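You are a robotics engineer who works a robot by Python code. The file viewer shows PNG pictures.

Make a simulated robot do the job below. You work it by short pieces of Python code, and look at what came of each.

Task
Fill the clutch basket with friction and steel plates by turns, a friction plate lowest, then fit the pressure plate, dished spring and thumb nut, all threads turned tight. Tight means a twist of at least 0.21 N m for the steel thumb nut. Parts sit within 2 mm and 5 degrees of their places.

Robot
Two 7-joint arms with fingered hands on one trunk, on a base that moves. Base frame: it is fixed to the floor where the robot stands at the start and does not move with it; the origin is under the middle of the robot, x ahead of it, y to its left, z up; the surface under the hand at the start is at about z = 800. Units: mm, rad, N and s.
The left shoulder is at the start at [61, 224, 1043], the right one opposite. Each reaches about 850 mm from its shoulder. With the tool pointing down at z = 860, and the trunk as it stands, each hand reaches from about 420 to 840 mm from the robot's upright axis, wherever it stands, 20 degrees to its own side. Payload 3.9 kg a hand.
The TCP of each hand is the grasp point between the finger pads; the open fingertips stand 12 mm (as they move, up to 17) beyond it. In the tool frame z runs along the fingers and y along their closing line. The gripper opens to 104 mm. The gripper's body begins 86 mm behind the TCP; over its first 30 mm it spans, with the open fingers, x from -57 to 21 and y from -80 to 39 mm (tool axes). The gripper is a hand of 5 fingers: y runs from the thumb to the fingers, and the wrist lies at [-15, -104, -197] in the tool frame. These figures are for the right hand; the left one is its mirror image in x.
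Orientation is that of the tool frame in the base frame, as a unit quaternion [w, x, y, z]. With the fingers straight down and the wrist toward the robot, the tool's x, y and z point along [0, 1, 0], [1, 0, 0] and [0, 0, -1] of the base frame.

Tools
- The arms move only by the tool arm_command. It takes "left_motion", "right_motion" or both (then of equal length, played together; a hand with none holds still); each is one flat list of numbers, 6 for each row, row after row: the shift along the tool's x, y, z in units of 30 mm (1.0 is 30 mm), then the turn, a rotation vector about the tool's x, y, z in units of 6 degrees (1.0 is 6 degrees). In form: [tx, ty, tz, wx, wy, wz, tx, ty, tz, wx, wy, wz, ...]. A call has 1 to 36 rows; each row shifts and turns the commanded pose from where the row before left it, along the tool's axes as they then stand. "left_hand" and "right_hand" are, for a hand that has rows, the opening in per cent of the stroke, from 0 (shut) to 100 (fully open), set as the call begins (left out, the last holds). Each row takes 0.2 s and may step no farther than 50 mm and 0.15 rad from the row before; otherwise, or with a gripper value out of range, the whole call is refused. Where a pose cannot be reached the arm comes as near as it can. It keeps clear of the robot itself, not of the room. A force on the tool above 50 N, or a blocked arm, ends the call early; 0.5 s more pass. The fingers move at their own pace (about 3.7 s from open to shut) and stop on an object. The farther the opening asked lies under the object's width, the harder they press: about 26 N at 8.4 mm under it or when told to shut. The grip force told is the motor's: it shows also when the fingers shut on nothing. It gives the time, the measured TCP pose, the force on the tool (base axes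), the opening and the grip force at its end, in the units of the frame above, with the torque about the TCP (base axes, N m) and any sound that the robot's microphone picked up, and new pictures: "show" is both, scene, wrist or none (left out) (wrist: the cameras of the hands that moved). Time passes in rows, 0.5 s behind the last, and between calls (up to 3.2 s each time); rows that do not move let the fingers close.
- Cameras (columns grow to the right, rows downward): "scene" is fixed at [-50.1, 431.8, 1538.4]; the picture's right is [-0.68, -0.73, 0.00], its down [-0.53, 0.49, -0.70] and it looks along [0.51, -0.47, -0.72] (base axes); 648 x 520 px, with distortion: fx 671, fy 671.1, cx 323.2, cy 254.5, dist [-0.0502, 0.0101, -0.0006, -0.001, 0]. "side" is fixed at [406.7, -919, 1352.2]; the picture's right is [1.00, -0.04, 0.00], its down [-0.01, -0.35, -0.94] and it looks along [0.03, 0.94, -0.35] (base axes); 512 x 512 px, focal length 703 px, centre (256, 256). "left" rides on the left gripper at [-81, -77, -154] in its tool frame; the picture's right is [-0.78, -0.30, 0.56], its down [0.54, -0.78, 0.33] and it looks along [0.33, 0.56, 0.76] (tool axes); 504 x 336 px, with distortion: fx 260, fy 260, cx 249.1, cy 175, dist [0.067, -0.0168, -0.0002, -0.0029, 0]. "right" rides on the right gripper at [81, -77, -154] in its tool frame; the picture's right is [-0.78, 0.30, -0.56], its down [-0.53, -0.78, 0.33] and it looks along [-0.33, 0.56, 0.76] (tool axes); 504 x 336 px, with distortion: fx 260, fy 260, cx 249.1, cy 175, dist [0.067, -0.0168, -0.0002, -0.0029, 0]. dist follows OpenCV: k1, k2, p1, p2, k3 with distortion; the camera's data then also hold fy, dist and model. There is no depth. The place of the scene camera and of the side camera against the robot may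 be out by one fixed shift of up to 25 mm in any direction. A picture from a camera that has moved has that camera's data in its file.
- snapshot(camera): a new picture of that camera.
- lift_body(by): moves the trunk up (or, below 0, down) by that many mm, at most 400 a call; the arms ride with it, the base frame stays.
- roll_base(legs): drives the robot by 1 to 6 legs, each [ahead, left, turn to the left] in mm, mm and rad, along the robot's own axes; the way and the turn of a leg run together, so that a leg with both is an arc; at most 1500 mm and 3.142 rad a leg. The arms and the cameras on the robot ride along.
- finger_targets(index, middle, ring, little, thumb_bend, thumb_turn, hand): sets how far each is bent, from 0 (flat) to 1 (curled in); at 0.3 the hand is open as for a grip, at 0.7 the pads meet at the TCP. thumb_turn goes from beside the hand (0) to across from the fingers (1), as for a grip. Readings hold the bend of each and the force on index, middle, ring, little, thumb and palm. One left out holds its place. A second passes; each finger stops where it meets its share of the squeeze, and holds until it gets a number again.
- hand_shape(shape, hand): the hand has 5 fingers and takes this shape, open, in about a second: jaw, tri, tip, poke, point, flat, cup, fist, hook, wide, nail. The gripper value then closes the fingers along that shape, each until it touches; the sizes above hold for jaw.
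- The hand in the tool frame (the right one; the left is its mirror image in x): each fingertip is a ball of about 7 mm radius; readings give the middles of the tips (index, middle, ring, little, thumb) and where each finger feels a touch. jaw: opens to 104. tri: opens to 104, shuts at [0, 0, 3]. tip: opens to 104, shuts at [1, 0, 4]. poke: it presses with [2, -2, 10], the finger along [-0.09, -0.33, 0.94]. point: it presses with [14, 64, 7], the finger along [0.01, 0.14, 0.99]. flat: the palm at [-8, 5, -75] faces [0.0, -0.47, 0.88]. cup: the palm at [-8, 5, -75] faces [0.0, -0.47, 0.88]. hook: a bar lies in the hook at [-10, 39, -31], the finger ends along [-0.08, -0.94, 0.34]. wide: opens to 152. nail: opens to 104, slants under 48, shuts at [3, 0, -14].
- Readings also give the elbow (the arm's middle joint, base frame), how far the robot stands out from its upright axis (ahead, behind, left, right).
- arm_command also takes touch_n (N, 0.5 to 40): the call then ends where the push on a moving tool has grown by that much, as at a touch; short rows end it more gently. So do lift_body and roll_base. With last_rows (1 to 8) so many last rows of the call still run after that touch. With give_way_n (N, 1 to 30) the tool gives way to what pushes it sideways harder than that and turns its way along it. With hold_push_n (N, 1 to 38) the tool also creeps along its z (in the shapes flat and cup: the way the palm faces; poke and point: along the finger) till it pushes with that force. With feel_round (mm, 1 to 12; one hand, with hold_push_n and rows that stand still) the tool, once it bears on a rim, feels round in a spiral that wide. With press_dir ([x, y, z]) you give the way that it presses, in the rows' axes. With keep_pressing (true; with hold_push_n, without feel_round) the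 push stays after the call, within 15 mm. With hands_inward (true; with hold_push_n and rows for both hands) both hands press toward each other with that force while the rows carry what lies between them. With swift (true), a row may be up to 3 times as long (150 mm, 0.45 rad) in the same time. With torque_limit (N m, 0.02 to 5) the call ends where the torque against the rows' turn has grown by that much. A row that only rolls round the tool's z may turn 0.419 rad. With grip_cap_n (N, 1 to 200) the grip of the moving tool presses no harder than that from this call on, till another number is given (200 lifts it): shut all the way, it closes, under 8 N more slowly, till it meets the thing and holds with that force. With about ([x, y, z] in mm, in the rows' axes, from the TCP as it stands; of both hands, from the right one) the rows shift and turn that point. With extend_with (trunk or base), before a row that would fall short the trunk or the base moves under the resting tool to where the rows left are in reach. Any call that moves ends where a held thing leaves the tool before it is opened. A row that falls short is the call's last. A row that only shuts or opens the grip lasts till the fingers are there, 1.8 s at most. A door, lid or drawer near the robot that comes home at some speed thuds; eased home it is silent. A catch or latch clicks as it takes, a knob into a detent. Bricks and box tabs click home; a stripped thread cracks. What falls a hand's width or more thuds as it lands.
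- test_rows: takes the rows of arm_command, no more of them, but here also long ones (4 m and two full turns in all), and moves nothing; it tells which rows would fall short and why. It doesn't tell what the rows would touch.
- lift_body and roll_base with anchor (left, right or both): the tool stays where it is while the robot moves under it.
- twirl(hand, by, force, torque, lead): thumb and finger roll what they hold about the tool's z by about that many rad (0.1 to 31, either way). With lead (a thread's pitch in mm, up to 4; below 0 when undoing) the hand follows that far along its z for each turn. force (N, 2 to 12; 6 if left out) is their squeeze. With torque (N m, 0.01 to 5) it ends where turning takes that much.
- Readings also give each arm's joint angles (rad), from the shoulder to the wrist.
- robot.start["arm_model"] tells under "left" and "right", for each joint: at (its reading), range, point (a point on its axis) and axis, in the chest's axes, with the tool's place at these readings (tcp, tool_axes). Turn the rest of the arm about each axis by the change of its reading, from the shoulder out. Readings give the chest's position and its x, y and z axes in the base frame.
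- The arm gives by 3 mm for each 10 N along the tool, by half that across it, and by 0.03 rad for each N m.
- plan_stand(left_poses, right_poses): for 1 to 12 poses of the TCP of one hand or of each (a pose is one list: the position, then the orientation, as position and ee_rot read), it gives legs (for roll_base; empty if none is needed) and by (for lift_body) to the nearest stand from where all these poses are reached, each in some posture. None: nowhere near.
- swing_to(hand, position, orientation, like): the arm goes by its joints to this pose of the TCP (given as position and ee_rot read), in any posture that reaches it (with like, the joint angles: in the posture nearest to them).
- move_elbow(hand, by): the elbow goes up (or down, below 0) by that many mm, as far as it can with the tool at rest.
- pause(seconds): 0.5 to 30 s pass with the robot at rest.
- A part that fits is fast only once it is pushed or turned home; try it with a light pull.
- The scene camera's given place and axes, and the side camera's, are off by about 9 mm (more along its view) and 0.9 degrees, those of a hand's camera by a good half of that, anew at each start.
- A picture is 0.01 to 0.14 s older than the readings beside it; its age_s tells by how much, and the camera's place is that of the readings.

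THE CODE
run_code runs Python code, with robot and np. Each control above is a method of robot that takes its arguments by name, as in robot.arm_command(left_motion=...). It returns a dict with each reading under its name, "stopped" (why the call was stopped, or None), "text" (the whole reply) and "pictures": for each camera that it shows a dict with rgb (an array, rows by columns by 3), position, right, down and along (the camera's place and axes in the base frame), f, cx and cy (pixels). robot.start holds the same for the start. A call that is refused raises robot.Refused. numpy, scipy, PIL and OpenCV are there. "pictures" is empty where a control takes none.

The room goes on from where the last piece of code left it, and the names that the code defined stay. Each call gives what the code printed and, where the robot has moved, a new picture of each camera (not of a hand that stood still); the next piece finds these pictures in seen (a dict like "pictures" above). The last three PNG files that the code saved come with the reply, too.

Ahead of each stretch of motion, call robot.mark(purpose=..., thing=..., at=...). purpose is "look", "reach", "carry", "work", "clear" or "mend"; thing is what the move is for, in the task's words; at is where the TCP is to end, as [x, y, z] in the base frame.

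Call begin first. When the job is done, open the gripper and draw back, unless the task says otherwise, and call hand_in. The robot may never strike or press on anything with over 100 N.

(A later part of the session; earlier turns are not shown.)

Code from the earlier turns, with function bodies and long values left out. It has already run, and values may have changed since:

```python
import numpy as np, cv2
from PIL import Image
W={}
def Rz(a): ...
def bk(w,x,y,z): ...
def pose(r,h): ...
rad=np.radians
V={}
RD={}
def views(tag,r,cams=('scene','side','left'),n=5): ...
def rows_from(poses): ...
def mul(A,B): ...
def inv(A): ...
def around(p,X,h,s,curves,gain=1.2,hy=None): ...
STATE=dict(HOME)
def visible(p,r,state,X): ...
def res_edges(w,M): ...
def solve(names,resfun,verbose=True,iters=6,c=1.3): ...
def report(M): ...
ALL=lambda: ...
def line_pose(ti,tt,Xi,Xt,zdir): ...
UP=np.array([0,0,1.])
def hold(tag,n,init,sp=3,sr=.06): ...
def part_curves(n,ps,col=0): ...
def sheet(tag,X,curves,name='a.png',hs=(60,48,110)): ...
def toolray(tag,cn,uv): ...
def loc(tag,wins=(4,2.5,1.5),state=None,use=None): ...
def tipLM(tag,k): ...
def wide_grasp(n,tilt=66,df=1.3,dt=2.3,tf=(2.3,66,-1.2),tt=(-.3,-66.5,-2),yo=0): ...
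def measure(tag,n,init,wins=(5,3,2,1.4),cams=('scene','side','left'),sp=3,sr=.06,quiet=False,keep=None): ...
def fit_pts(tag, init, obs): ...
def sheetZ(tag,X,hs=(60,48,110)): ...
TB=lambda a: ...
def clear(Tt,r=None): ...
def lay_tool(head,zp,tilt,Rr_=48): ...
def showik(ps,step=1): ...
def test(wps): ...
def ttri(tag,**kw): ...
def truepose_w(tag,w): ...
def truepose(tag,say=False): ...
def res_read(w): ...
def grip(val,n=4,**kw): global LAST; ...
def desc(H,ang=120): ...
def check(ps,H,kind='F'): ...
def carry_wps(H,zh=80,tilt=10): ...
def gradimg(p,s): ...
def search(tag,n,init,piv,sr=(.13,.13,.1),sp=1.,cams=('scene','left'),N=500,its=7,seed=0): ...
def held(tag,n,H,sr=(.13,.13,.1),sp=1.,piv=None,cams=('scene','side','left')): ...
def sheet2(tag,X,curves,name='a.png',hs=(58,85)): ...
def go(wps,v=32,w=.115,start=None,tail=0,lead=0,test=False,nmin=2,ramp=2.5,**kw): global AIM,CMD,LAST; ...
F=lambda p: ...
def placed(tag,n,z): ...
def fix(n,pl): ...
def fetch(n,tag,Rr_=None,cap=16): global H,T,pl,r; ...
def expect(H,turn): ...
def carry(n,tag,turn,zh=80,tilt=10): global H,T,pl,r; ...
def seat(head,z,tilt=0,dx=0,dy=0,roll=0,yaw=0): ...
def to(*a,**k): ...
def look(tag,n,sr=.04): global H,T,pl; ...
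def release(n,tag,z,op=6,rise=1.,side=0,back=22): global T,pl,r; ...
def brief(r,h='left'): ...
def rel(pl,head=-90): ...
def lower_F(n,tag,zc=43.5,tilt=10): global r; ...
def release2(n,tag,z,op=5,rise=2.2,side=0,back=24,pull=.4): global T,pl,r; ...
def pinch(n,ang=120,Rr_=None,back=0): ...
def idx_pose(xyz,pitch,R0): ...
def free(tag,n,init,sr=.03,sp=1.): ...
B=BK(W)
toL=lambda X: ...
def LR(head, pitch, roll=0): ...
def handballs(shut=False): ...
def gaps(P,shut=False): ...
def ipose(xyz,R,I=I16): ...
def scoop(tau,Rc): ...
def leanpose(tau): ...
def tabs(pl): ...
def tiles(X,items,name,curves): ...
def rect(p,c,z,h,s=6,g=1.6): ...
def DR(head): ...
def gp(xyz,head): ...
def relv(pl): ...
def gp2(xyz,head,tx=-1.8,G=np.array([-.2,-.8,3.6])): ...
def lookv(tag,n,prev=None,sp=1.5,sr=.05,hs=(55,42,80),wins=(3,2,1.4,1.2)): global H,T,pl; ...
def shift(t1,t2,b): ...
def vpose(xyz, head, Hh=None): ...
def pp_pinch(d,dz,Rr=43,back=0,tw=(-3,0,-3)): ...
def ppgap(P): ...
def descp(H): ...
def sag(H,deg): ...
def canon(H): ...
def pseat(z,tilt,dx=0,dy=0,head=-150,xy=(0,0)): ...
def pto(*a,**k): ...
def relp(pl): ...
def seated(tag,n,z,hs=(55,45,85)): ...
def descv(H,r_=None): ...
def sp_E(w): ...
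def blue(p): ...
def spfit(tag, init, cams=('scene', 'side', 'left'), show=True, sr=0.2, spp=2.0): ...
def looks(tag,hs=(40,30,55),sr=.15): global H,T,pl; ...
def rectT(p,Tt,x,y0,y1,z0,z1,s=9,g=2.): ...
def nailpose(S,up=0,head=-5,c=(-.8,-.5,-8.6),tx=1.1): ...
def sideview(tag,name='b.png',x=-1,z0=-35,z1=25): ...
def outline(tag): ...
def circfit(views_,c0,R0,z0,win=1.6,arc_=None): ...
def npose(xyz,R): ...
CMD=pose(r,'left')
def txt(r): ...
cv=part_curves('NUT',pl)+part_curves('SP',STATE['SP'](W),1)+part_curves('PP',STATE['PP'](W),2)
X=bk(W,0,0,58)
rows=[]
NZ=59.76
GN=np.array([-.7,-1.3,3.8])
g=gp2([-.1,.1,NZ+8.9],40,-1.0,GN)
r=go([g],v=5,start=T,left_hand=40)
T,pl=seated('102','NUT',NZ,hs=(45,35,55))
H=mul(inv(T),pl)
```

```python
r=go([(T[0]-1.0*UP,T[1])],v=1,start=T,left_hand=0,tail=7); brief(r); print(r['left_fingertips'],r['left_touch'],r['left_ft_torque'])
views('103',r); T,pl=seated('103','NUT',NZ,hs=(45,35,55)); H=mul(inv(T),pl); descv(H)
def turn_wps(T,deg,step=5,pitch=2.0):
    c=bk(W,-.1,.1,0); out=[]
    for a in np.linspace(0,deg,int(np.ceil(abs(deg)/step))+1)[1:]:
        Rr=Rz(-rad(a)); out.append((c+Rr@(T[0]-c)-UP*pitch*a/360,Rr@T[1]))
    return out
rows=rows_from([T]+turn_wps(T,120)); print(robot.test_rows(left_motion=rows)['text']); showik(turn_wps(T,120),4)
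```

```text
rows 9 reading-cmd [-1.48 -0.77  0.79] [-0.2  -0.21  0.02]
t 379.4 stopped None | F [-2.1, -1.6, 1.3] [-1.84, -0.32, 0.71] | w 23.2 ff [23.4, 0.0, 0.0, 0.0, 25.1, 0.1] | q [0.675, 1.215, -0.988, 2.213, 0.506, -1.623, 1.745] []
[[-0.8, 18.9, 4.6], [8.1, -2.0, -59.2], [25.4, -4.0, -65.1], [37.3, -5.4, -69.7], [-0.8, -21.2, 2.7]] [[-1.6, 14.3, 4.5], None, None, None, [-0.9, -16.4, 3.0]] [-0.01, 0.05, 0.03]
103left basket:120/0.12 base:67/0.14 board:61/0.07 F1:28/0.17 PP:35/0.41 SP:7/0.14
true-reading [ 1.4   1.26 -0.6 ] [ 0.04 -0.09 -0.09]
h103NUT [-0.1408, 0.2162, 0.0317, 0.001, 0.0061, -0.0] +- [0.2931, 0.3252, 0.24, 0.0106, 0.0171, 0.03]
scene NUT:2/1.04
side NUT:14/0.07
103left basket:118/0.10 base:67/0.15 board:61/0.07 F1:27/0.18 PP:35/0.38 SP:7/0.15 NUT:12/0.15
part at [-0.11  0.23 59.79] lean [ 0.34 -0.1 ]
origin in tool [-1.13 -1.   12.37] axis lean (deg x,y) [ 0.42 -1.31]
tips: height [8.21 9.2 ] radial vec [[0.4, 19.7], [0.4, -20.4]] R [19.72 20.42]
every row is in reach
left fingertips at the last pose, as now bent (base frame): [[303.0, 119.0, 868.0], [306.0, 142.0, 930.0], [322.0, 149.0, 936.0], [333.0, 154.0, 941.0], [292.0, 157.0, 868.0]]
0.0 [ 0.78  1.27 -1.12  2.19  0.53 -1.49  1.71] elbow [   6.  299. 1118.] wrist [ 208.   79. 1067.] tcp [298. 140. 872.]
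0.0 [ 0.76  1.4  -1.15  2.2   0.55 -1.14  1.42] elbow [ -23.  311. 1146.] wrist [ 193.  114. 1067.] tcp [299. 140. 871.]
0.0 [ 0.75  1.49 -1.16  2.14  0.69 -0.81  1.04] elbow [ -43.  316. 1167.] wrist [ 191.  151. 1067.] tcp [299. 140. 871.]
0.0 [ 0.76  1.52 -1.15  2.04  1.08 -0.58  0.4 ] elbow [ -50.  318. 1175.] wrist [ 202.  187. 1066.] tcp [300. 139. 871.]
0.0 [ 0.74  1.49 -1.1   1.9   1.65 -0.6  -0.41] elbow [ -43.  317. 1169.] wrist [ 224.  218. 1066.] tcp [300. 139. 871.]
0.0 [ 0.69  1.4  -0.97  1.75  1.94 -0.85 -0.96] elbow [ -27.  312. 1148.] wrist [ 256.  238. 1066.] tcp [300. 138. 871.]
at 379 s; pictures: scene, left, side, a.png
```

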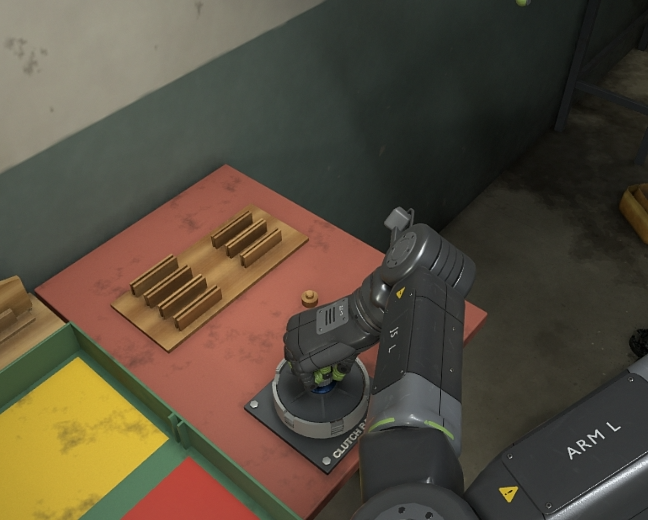

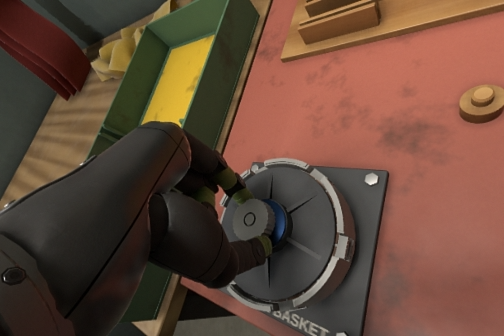

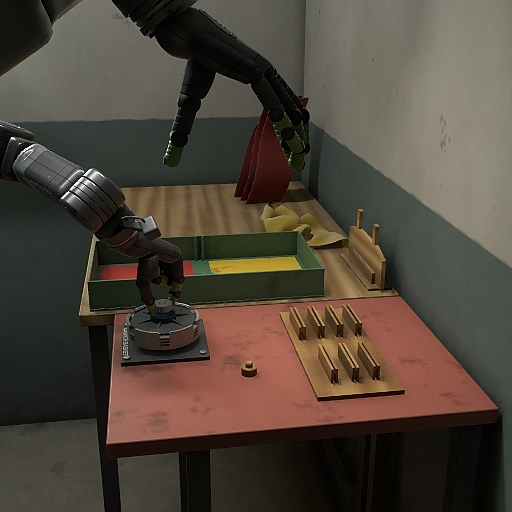

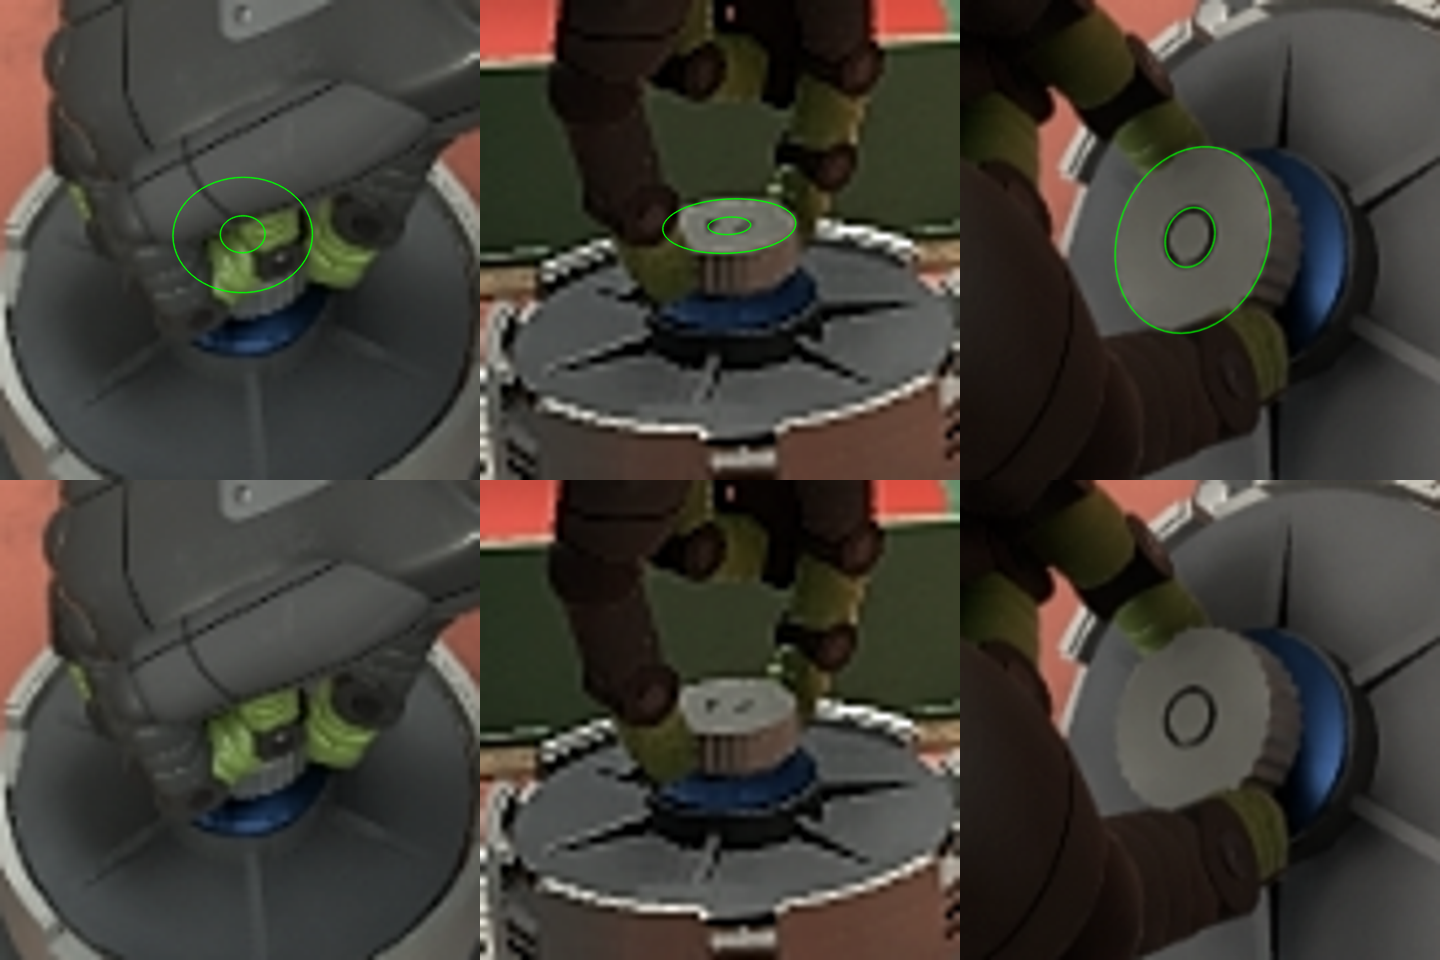

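```python
wp=turn_wps(T,75,3); rows=rows_from([T]+wp)
r=robot.arm_command(left_motion=rows,torque_limit=0.3); LAST=r; txt(r)
CMD=pose(r,'left') if r['stopped'] else mul(CMD,mul(inv(T),wp[-1]))
views('104',r); T,pl=seated('104','NUT',NZ,hs=(45,35,55)); H=mul(inv(T),pl); descv(H)
head=lambda T:np.degrees(np.arctan2(*(B[1].T@T[1][:,1])[[1,0]])); print(toL(T[0]),head(T))
```

```text
clock: 388.1
left_position: [309.0, 142.1, 873.1]
left_ee_rot: [0.014, 0.857, 0.516, 0.011]
left_wrist_force: [18.0, 1.7, -0.2]
left_ft_torque: [0.04, -0.07, 0.11]
left_gripper_width: 5.3
left_finger_force: 26.2
left_shape: tip
left_bend: [0.67, 1.0, 1.0, 1.0, 0.72, 1.0]
left_finger forces: [30.1, 0.0, 0.0, 0.0, 0.0, 0.0]
left_fingertips: [[-0.7, 10.5, 3.9], [8.1, -2.0, -59.2], [25.4, -4.0, -65.1], [37.3, -5.4, -69.7], [6.0, 8.5, -5.6]]
left_touch: [[-0.8, 8.2, 1.8], -, -, -, -]
left_joint angles: [0.642, 1.527, -1.005, 2.005, 1.337, -0.555, 0.03]
left_elbow: [-46.4, 322.0, 1175.3]
left joints allow a turn about the tool's z of: [3.142, 0.0]
104left basket:120/0.12 base:47/0.14 board:62/0.06 F1:23/0.26 PP:42/0.35 SP:11/0.08
true-reading [-0.08  0.32  0.7 ] [0.21 0.1  0.07]
h104NUT [0.0296, 0.0626, -0.0399, 0.0073, -0.0084, 0.0] +- [0.1916, 0.1346, 0.1344, 0.0079, 0.0097, 0.03]
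side NUT:22/0.07
104left basket:115/0.12 base:47/0.14 board:64/0.06 F1:23/0.26 PP:42/0.35 SP:11/0.08 NUT:21/0.10
part at [ 0.04  0.06 59.72] lean [-0.53 -0.35]
origin in tool [-8.55 -7.56 14.35] axis lean (deg x,y) [ 0.21 -1.61]
tips: height [10.92 20.34] radial vec [[7.9, 17.8], [14.6, 15.5]] R [19.43 21.31]
[10.69  2.94 74.36] -34.85408050403463
at 388 s; pictures: scene, left, side, a.png
```

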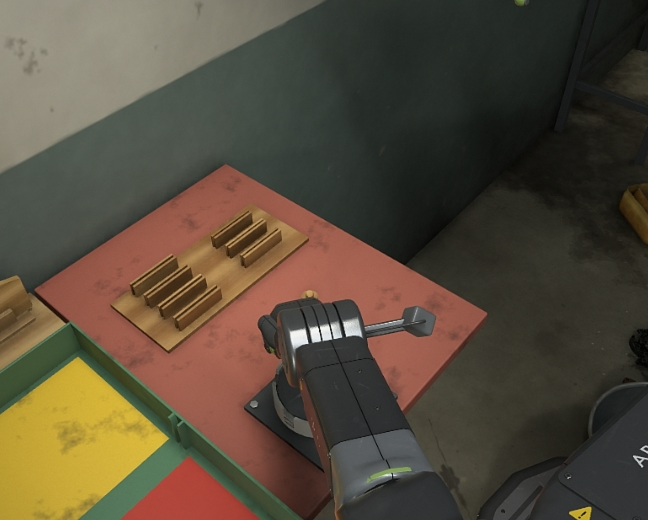

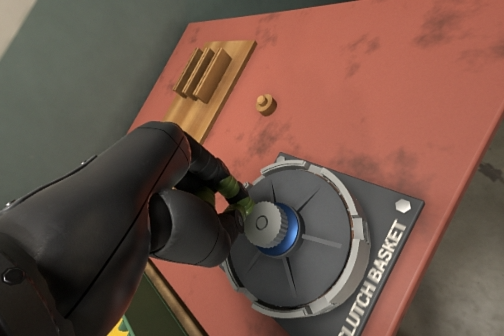

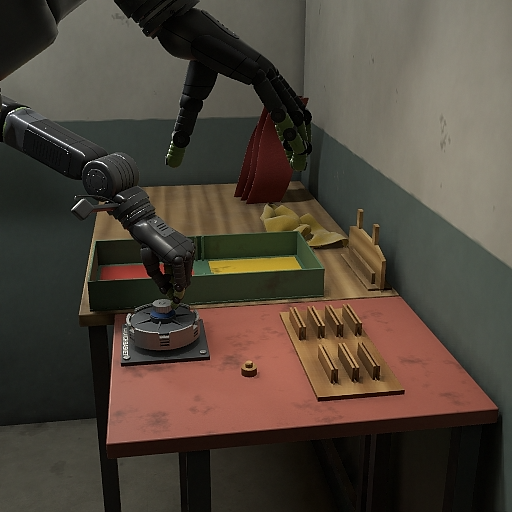

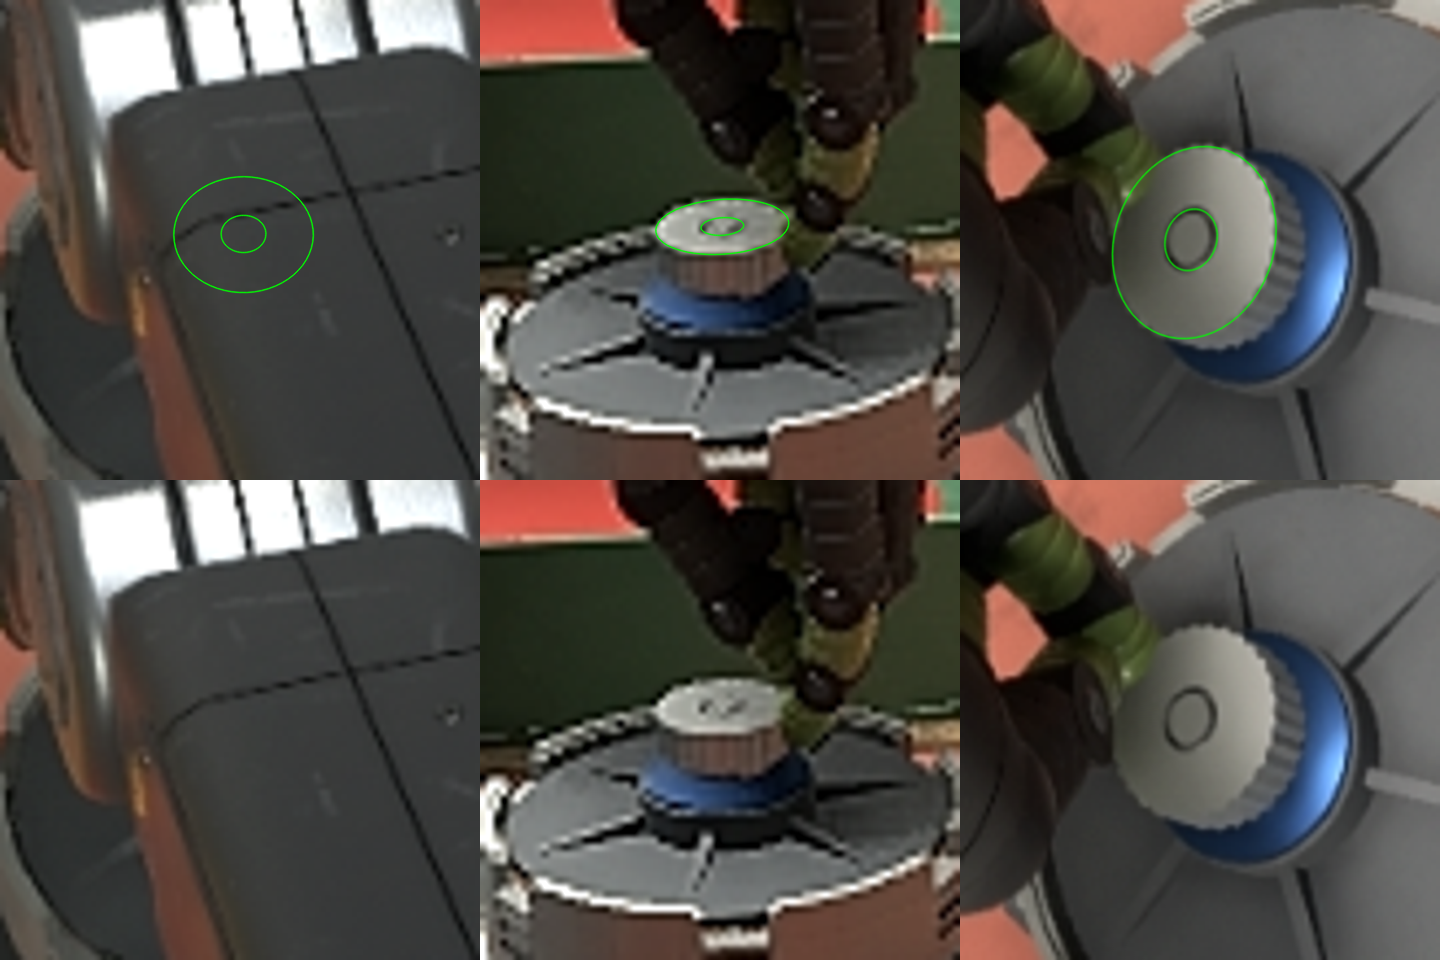

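```python
for k,rr in RD.items():
    if rr and rr.get('left_shape')=='tri': print(k,rr['left_gripper_width'],rr['left_finger forces'],np.array(rr['left_fingertips'])[[0,1,4]].tolist(),rr.get('left_touch'))
print(toL(CMD[0]),toL(pose(LAST,'left')[0]))
X=bk(W,0,0,66)
Image.fromarray(np.hstack([cv2.resize(around(V[t]['side'],X,24,10,[],gain=1.5)[0],(440,440)) for t in ('101','102','103','104')])).save('a.png')
```

```text
75 50.5 [0.1, 0.1, 0.0, 0.0, 0.0, 0.0] [[-9.1, 31.4, 4.7], [8.4, 31.3, 4.1], [0.2, -34.3, 3.0]] None
76 43.5 [0.0, 0.1, 0.1, 0.0, 0.0, 0.0] [[-8.7, 28.8, 4.0], [9.0, 29.0, 4.0], [-0.4, -30.2, 2.6]] None
77 30.8 [0.6, 0.1, 0.0, 0.0, 3.7, 0.1] [[-8.8, 19.9, 3.1], [9.6, 20.2, 3.6], [0.2, -22.3, 3.0]] [[-7.4, 17.7, -3.7], None, None, None, [-1.3, -18.1, 1.0]]
78 39.3 [0.0, 0.0, 0.1, 0.0, 1.1, 0.0] [[-10.5, 26.6, 3.9], [9.3, 26.8, 2.8], [0.7, -27.6, 3.1]] [None, None, None, None, [-3.7, -31.9, 11.7]]
79 39.3 [0.0, 0.0, 0.0, 0.1, 0.6, 0.1] [[-10.5, 26.6, 3.9], [9.3, 26.8, 2.8], [0.7, -27.6, 3.1]] [None, None, None, None, [-3.7, -32.1, 11.5]]
80 35.0 [0.7, 0.5, 0.0, 0.1, 2.6, 0.0] [[-9.1, 22.7, 2.8], [9.2, 23.4, 3.4], [0.4, -24.1, 2.7]] [[-8.2, 17.1, -0.4], [6.1, 17.3, 1.6], None, None, [-0.3, -19.9, 0.6]]
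81 31.9 [0.1, 0.1, 0.1, 0.0, 0.2, 0.0] [[-9.4, 21.0, 3.4], [9.4, 23.1, 3.0], [-0.3, -21.1, 1.3]] None
82 28.4 [0.0, 0.2, 0.0, 0.1, 0.0, 0.1] [[-8.7, 22.3, 4.4], [8.6, 21.6, 4.3], [0.0, -23.3, 2.4]] None
83 57.7 [0.0, 0.0, 0.0, 0.1, 0.1, 0.0] [[-8.5, 36.2, 4.1], [9.5, 35.6, 4.2], [0.1, -36.6, 2.8]] None
[ 1.32  0.18 71.55] [10.73  2.61 73.67]
at 388 s; pictures: a.png
```

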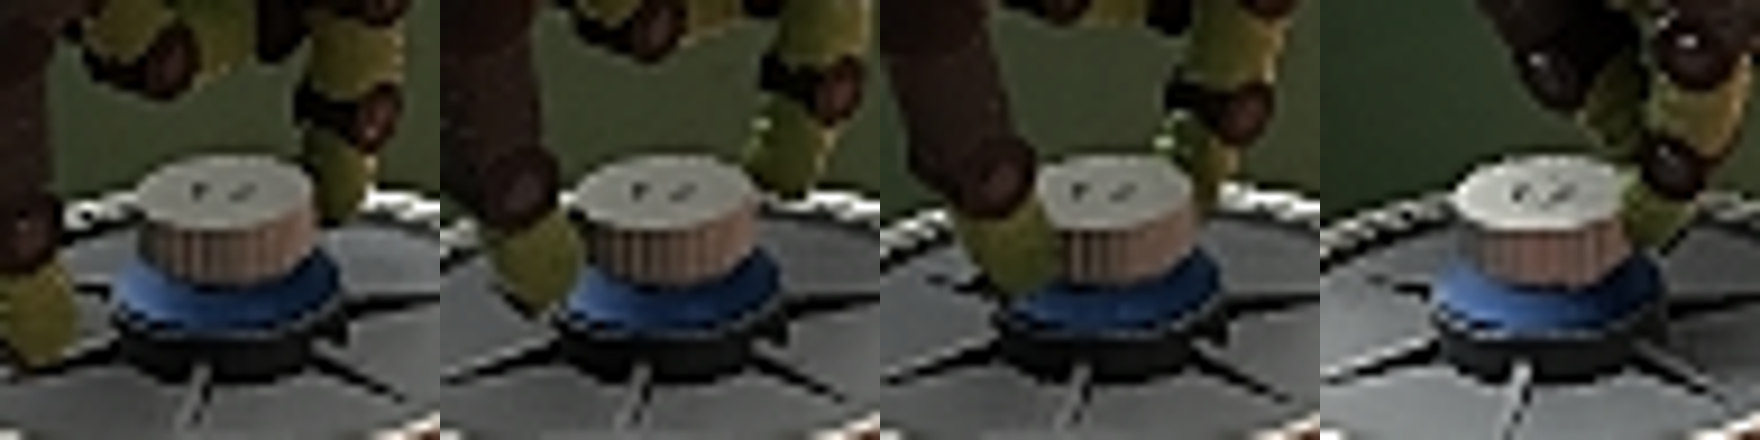

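```python
GT=np.array([-.5,-.8,3.6]); gt=gp2([0,.1,NZ+7.6],18,-1.0,GT)
robot.mark(purpose='mend',thing='thumb nut',at=gt[0].round(1).tolist())
sh=lambda d:(CMD[0]+B[1]@np.array(d,float),CMD[1])
wp=[sh([7,2,1]),sh([13,4,6]),sh([14,4,13]),sh([12,3.5,18]),sh([10,3,20])]
r=robot.arm_command(left_motion=rows_from([CMD]+wp),grip_cap_n=2); LAST=r; txt(r)
CMD=pose(r,'left') if r['stopped'] else wp[-1]
print(toL(CMD[0]),toL(pose(r,'left')[0]))
if not r['stopped'] and toL(pose(r,'left')[0])[2]>89:
    LAST=robot.hand_shape(shape='tri',hand='left'); brief(LAST); print(LAST['left_fingertips'])
    go([gp2([0,.1,NZ+24],18,-1.0,GT),gt],test=True)
```

```text
clock: 389.3
left_position: [309.6, 145.3, 890.2]
left_ee_rot: [0.006, 0.856, 0.517, 0.002]
left_wrist_force: [-0.5, -0.6, 0.5]
left_ft_torque: [0.03, 0.0, -0.01]
left_gripper_width: 0.0
left_finger_force: 3.4
left_shape: tip
left_bend: [0.68, 0.93, 0.95, 0.96, 0.7, 1.0]
left_finger forces: [0.0, 0.0, 0.0, 0.0, 0.1, 0.0]
left_fingertips: [[-0.8, 6.2, 3.9], [9.3, -4.7, -46.9], [25.2, -6.6, -56.0], [35.3, -8.2, -61.8], [-0.4, -5.1, 2.4]]
left_joint angles: [0.675, 1.518, -0.974, 1.99, 1.403, -0.637, -0.014]
left_elbow: [-43.6, 321.5, 1172.1]
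left joints allow a turn about the tool's z of: [3.142, -2.618]
stopped in row 5 (left hand): the held thing left the tool; the commanded pose is now the measured one
[11.72  5.72 90.77] [11.72  5.72 90.77]
at 389 s; pictures: scene, left, side
```

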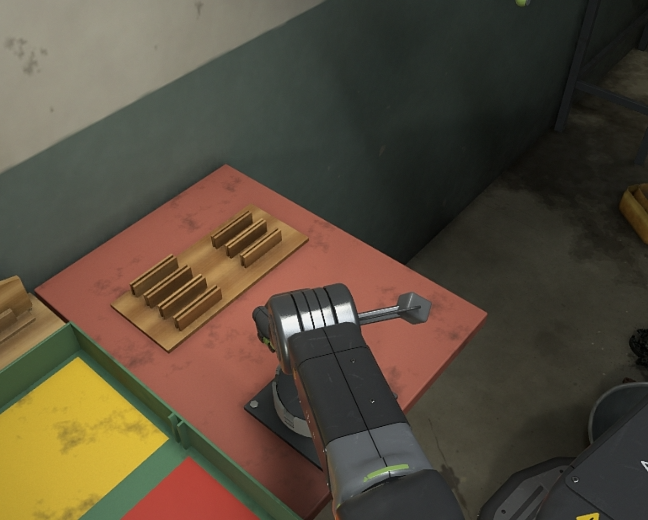

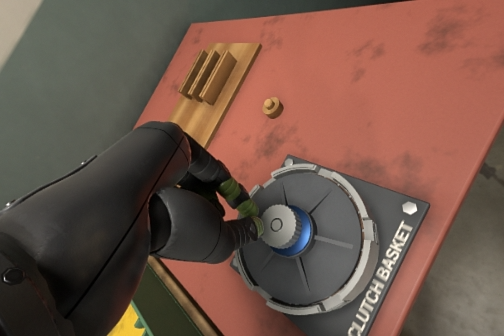

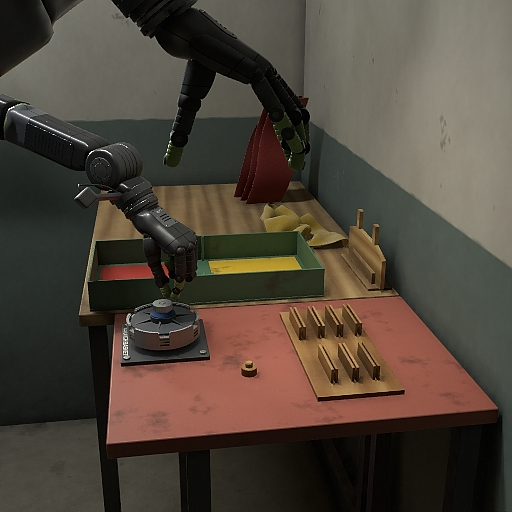

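```python
LAST=robot.hand_shape(shape='tri',hand='left'); brief(LAST); print(LAST['left_fingertips'])
views('105',LAST,cams=('left',)); fix('NUT',(bk(W,0,.1,NZ),np.eye(3))); T=loc('105')
wps=[gp2([0,.1,NZ+22],14,-1.0,GT),gt]
ps=go(wps,v=[10,6],start=T,test=True); showik(ps,3)
r=go(wps,v=[10,6],start=T,left_hand=40,grip_cap_n=200); brief(r); print(r['left_fingertips'])
views('106',r); T,pl=seated('106','NUT',NZ,hs=(45,35,55)); H=mul(inv(T),pl); descv(H); clear(T)
```

```text
t 390.2 stopped None | F [-0.4, -0.6, 0.2] None | w 94.7 ff [0.0, 0.1, 0.0, 0.1, 0.1, 0.0] | q [0.675, 1.52, -0.974, 1.99, 1.407, -0.637, -0.016] []
[[-6.6, 55.6, 3.6], [11.6, 54.3, 4.9], [25.2, -6.6, -56.0], [35.3, -8.2, -61.8], [0.0, -57.3, 2.1]]
105left basket:115/0.11 base:26/0.07 board:59/0.08 F1:30/0.21 PP:29/0.27 SP:6/0.16 NUT:28/0.11
true-reading [ 1.39 -0.14 -0.69] [ 0.05 -0.06 -0.19]
13 every row is in reach
left fingertips at the last pose, as now bent (base frame): [[355.0, 155.0, 868.0], [348.0, 171.0, 867.0], [280.0, 157.0, 926.0], [275.0, 167.0, 932.0], [245.0, 113.0, 868.0]]
0.0 [ 0.68  1.5  -0.97  1.95  1.44 -0.64 -0.06] elbow [ -46.  318. 1169.] wrist [ 224.  209. 1085.] tcp [311. 145. 889.]
0.0 [ 0.65  1.51 -0.97  2.03  1.15 -0.66  0.37] elbow [ -49.  318. 1172.] wrist [ 211.  190. 1084.] tcp [309. 144. 888.]
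0.0 [ 0.62  1.49 -0.95  2.14  0.77 -0.85  0.95] elbow [ -45.  317. 1164.] wrist [ 196.  154. 1082.] tcp [304. 142. 887.]
0.0 [ 0.62  1.41 -0.94  2.21  0.6  -1.14  1.32] elbow [ -31.  313. 1143.] wrist [ 193.  118. 1080.] tcp [300. 139. 884.]
0.0 [ 0.61  1.36 -0.97  2.2   0.54 -1.22  1.43] elbow [ -23.  309. 1130.] wrist [ 195.  108. 1067.] tcp [299. 139. 872.]
rows 13 reading-cmd [ 0.58 -0.94 -2.42] [ 0.04 -0.22 -0.46]
t 395.5 stopped None | F [0.1, 0.6, -0.5] None | w 42.1 ff [0.0, 0.0, 0.1, 0.1, 0.0, 0.1] | q [0.597, 1.36, -0.962, 2.232, 0.517, -1.246, 1.452] []
[[-7.7, 28.3, 3.4], [9.5, 27.7, 4.5], [25.1, -6.2, -54.6], [35.3, -8.2, -61.8], [-0.1, -29.1, 3.1]]
106left basket:111/0.15 base:53/0.16 board:71/0.08 F1:19/0.21 PP:28/0.36 SP:7/0.17
true-reading [2.11 0.25 0.35] [-0.07 -0.08  0.06]
h106NUT [0.044, 0.0667, -0.1304, 0.0062, -0.0058, 0.0] +- [0.149, 0.211, 0.1468, 0.0074, 0.0087, 0.03]
scene NUT:7/0.18
side NUT:29/0.10
106left basket:115/0.15 base:53/0.13 board:71/0.09 F1:20/0.23 PP:28/0.37 SP:7/0.15 NUT:21/0.09
part at [ 0.05  0.06 59.63] lean [-0.37 -0.31]
origin in tool [ 0.63 -1.25 10.02] axis lean (deg x,y) [ 0.37 -0.75]
tips: height [7.06 5.84 6.56] radial vec [[-8.3, 29.5], [8.9, 28.9], [-0.7, -27.9]] R [30.6  30.22 27.95]
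tips x,y,z,R in basket frame
 [[ 30.59   1.13  66.89  30.61]
 [ 24.79  17.33  65.73  30.25]
 [-13.48  21.64 124.06  25.5 ]
 [-18.65  30.72 131.18  35.94]
 [-26.39  -9.16  65.97  27.93]]
at 396 s; pictures: scene, left, side, a.png
```

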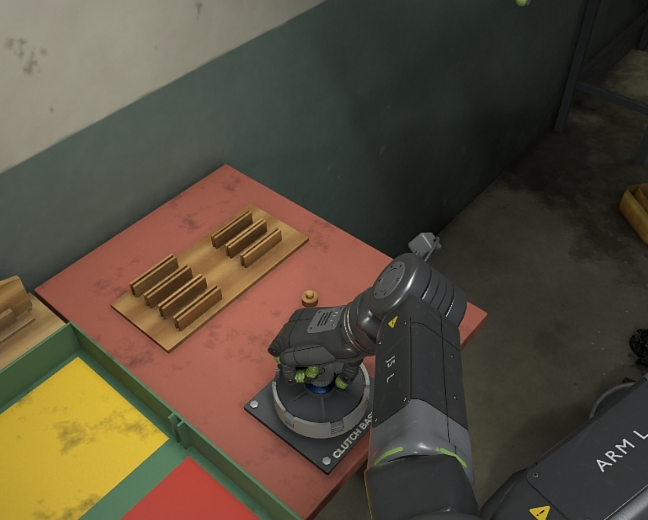

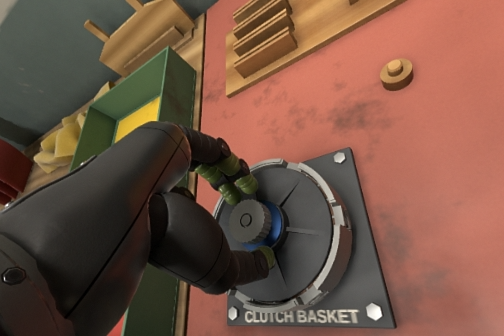

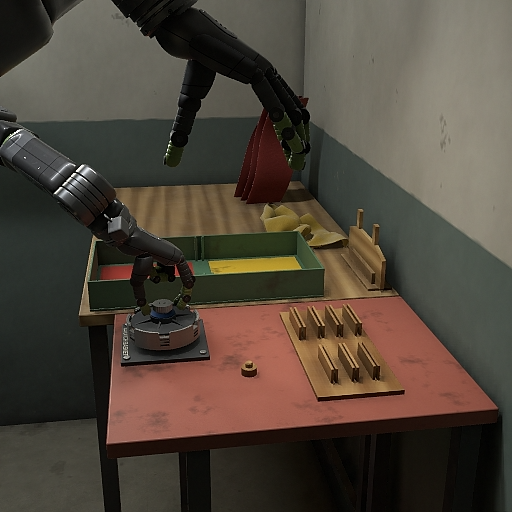

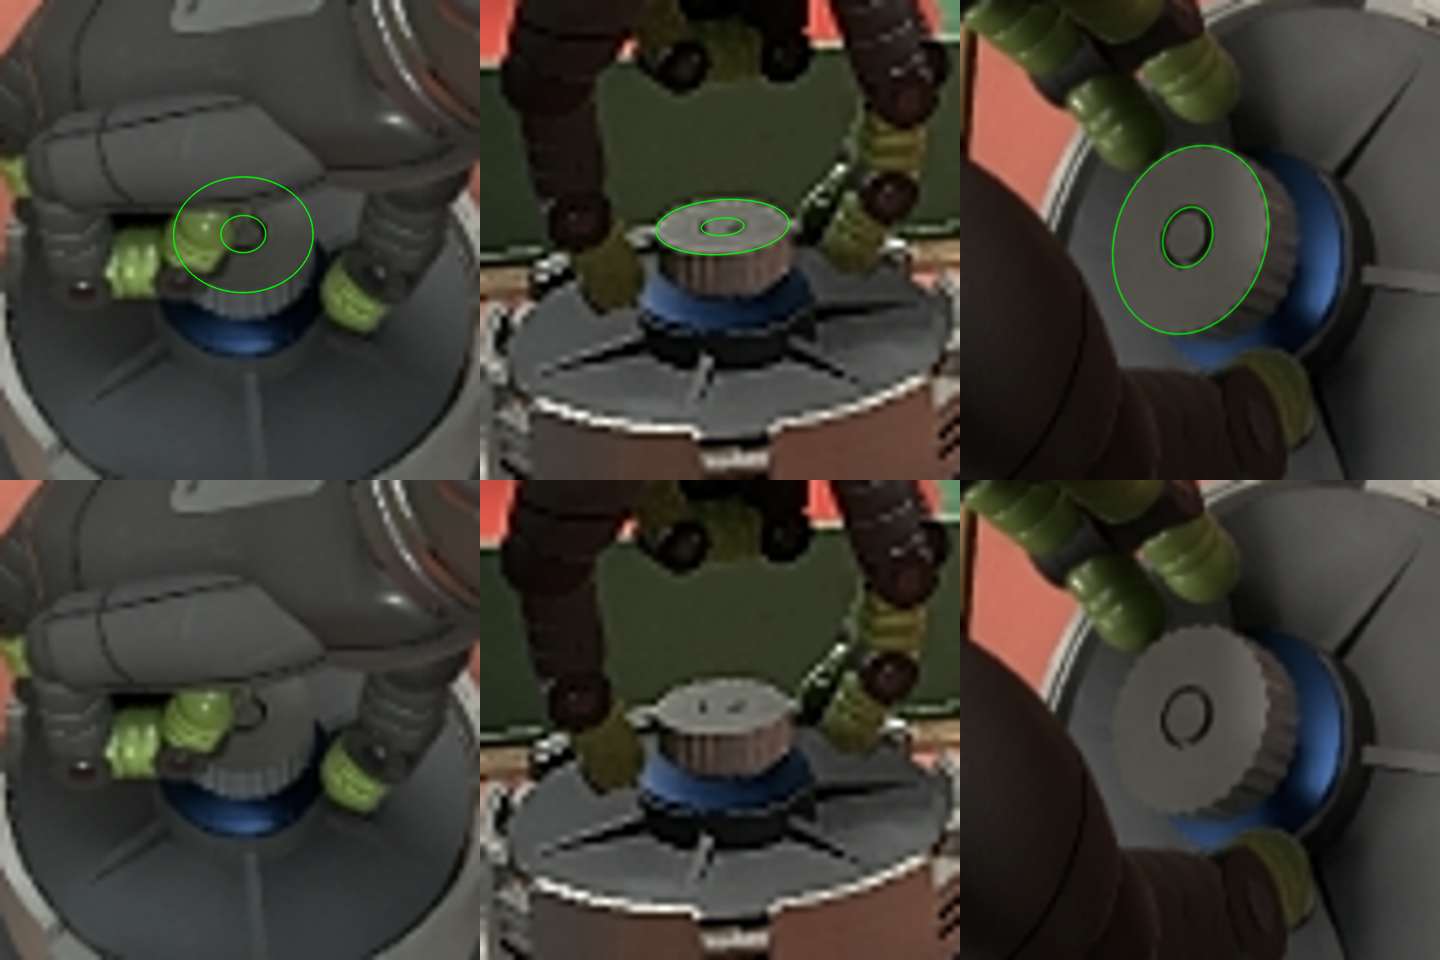

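```python
robot.mark(purpose='work',thing='thumb nut',at=gt[0].round(1).tolist())
r=go([(T[0]+1.3*UP+T[1]@np.array([.4,0,0]),T[1])],v=1,start=T,left_hand=0,tail=7); brief(r); print(r['left_fingertips'],r['left_touch'],r['left_ft_torque'])
views('107',r); T,pl=seated('107','NUT',NZ,hs=(45,35,55)); H=mul(inv(T),pl); descv(H)
def tq(r,T):
    Fv=np.array(r.get('left_mean force') or r['left_wrist_force']); d=(T[0]-bk(W,0,.1,NZ+8))/1000
    print('torque',r['left_ft_torque'],'F',Fv,'about stud',round(r['left_ft_torque'][2]+np.cross(d,Fv)[2],3))
    for i,t in enumerate(r.get('left_touch') or []):
        if t is not None:
            q=toL(T[0]+T[1]@np.array(t)); print('  touch',i,'R %.1f z %.1f az %.1f'%(np.hypot(*q[:2]),q[2],np.degrees(np.arctan2(q[1],q[0]))),r['left_finger forces'][i])
tq(r,T)
```

```text
rows 10 reading-cmd [ 1.14 -0.6  -2.42] [ 0.1  -0.12 -0.46]
t 398.7 stopped None | F [-0.3, 0.4, -3.6] [0.23, 0.13, -2.64] | w 19.7 ff [12.4, 16.5, 0.1, 0.1, 24.6, 0.0] | q [0.599, 1.363, -0.96, 2.232, 0.52, -1.244, 1.45] []
[[-8.2, 16.0, 3.7], [7.4, 16.4, 3.9], [25.7, -3.5, -66.0], [37.3, -6.0, -70.0], [0.2, -22.5, 3.2]] [[-6.1, 12.6, 3.9], [6.5, 11.7, 4.0], None, None, [0.4, -17.1, 3.2]] [0.01, -0.02, -0.02]
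107left basket:115/0.15 base:53/0.21 board:70/0.07 F1:19/0.19 PP:26/0.39 SP:4/0.19
true-reading [ 1.76  0.6  -0.18] [-0.06 -0.17  0.01]
h107NUT [-0.0768, 0.187, -0.1728, 0.0082, -0.0017, 0.0] +- [0.466, 0.308, 0.167, 0.0119, 0.0198, 0.03]
scene NUT:7/0.11
side NUT:13/0.09
107left basket:115/0.16 base:53/0.20 board:70/0.07 F1:19/0.19 PP:25/0.37 SP:4/0.19 NUT:8/0.06
part at [-0.05  0.2  59.59] lean [-0.16 -0.45]
origin in tool [-0.15 -1.82 10.87] axis lean (deg x,y) [ 0.5  -0.92]
tips: height [7.52 7.19 7.33] radial vec [[-8.0, 17.7], [7.6, 18.1], [0.4, -20.8]] R [19.42 19.64 20.81]
torque [0.01, -0.02, -0.02] F [ 0.23  0.13 -2.64] about stud -0.02
  touch 0 R 15.4 z 66.9 az -4.2 12.4
  touch 1 R 15.0 z 66.7 az 44.9 16.5
  touch 4 R 15.5 z 66.9 az -165.1 24.6
at 399 s; pictures: scene, left, side, a.png
```

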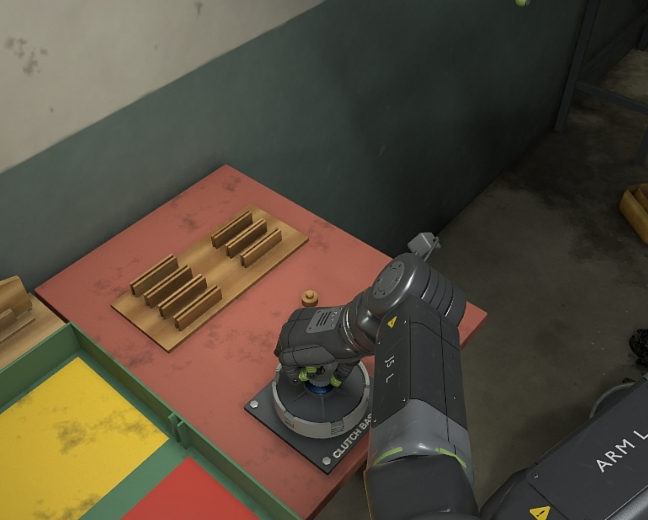

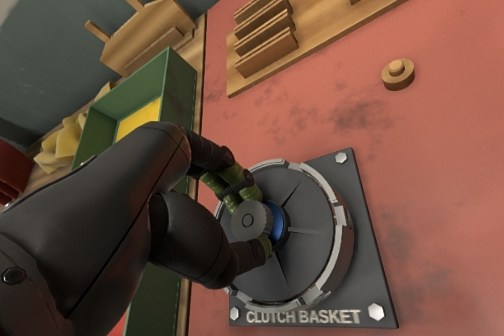

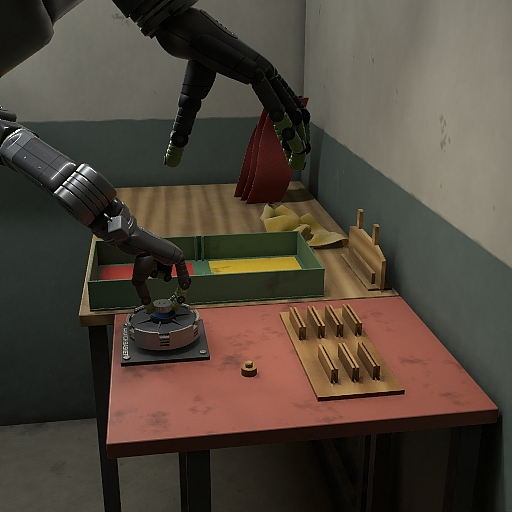

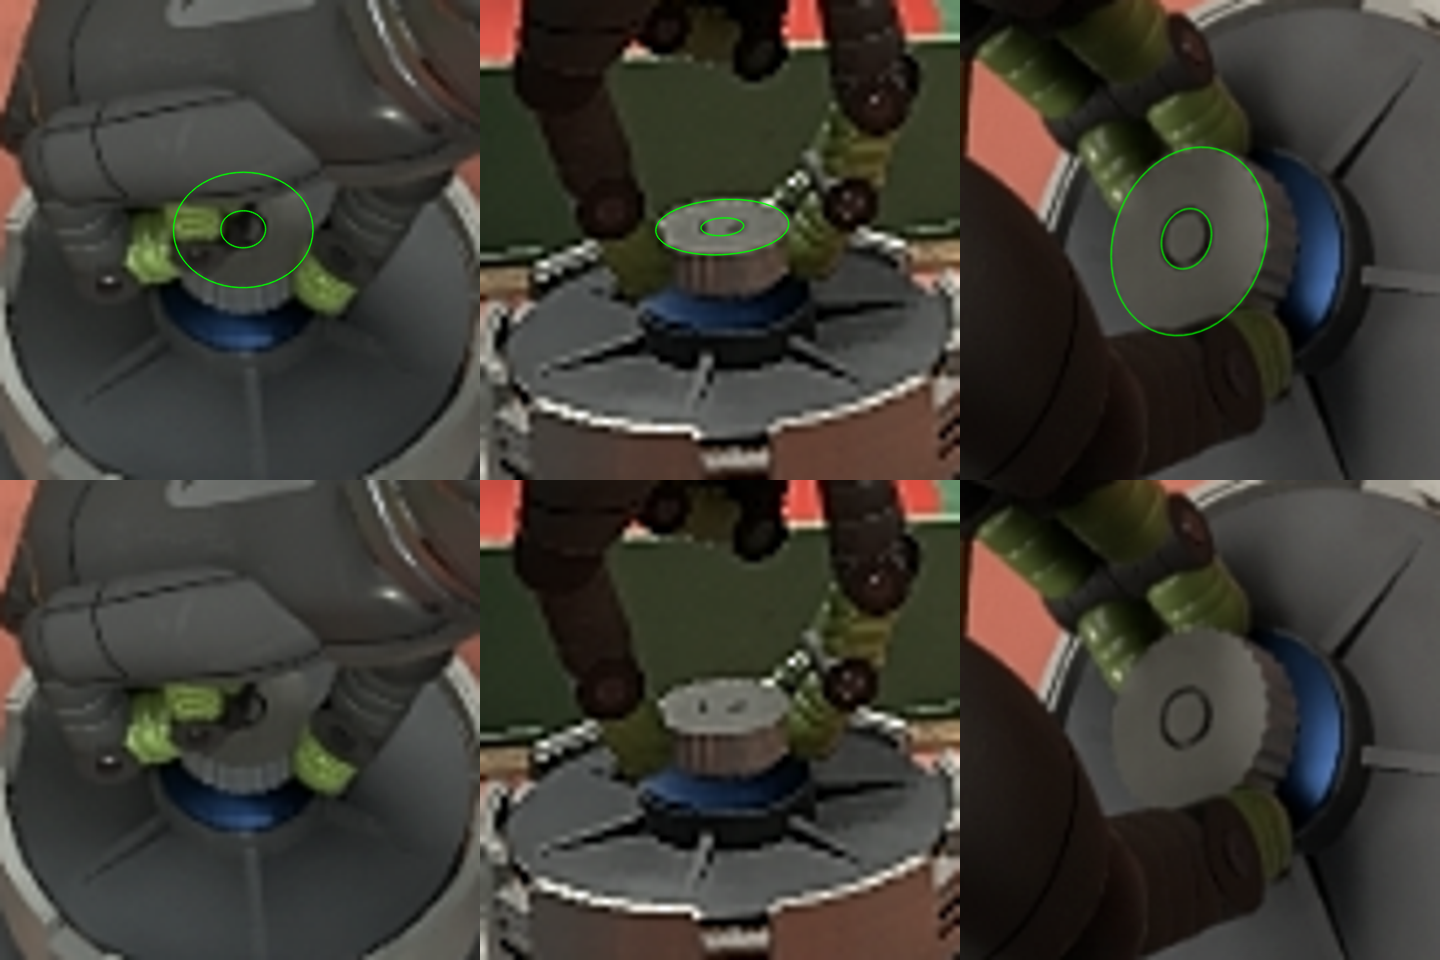

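```python
def twist(deg,step,lim,tag):
    global LAST,CMD,T,r
    wp=turn_wps(T,deg,step); r=robot.arm_command(left_motion=rows_from([T]+wp),torque_limit=lim); LAST=r; txt(r)
    CMD=pose(r,'left') if r['stopped'] else mul(CMD,mul(inv(T),wp[-1]))
    views(tag,r); T=loc(tag); tq(r,T); print(toL(T[0]),head(T)); sheet(tag,bk(W,0,0,NZ+8),part_curves('NUT',STATE['NUT'](W)),hs=(45,35,55))
print(head(T)); twist(14,2.8,.33,'108')
```

```text
17.73391169761863
clock: 400.2
left_position: [297.7, 138.6, 870.3]
left_ee_rot: [0.004, 0.635, 0.773, 0.007]
left_wrist_force: [1.4, 0.6, -4.5]
left_ft_torque: [-0.01, -0.07, 0.19]
left_gripper_width: 19.8
left_finger_force: 25.7
left_shape: tri
left_bend: [0.62, 0.65, 1.0, 1.0, 0.58, 0.99]
left_finger forces: [12.2, 13.5, 0.0, 0.0, 23.3, 0.1]
left_fingertips: [[-8.3, 17.2, 4.1], [11.3, 14.4, 3.0], [25.7, -3.5, -66.0], [37.3, -6.0, -70.0], [-3.6, -21.1, 2.3]]
left_touch: [[-7.0, 12.6, 4.0], [7.0, 10.9, 3.0], -, -, [-2.2, -17.3, 3.2]]
left_joint angles: [0.583, 1.447, -0.969, 2.213, 0.586, -1.007, 1.236]
left_elbow: [-33.1, 320.3, 1149.7]
left joints allow a turn about the tool's z of: [0.524, -1.92]
108left basket:111/0.14 base:45/0.27 board:80/0.07 F1:21/0.21 PP:24/0.43 SP:5/0.06 NUT:7/0.35
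true-reading [ 1.64  0.72 -0.4 ] [-0.1  -0.14  0.05]
torque [-0.01, -0.07, 0.19] F [ 1.4  0.6 -4.5] about stud 0.189
  touch 0 R 14.8 z 66.7 az -19.7 12.2
  touch 1 R 14.3 z 67.7 az 38.2 13.5
  touch 4 R 16.4 z 67.0 az -171.5 23.3
[ 0.8   1.04 70.47] 4.232385393731511
at 400 s; pictures: scene, left, side, a.png
```

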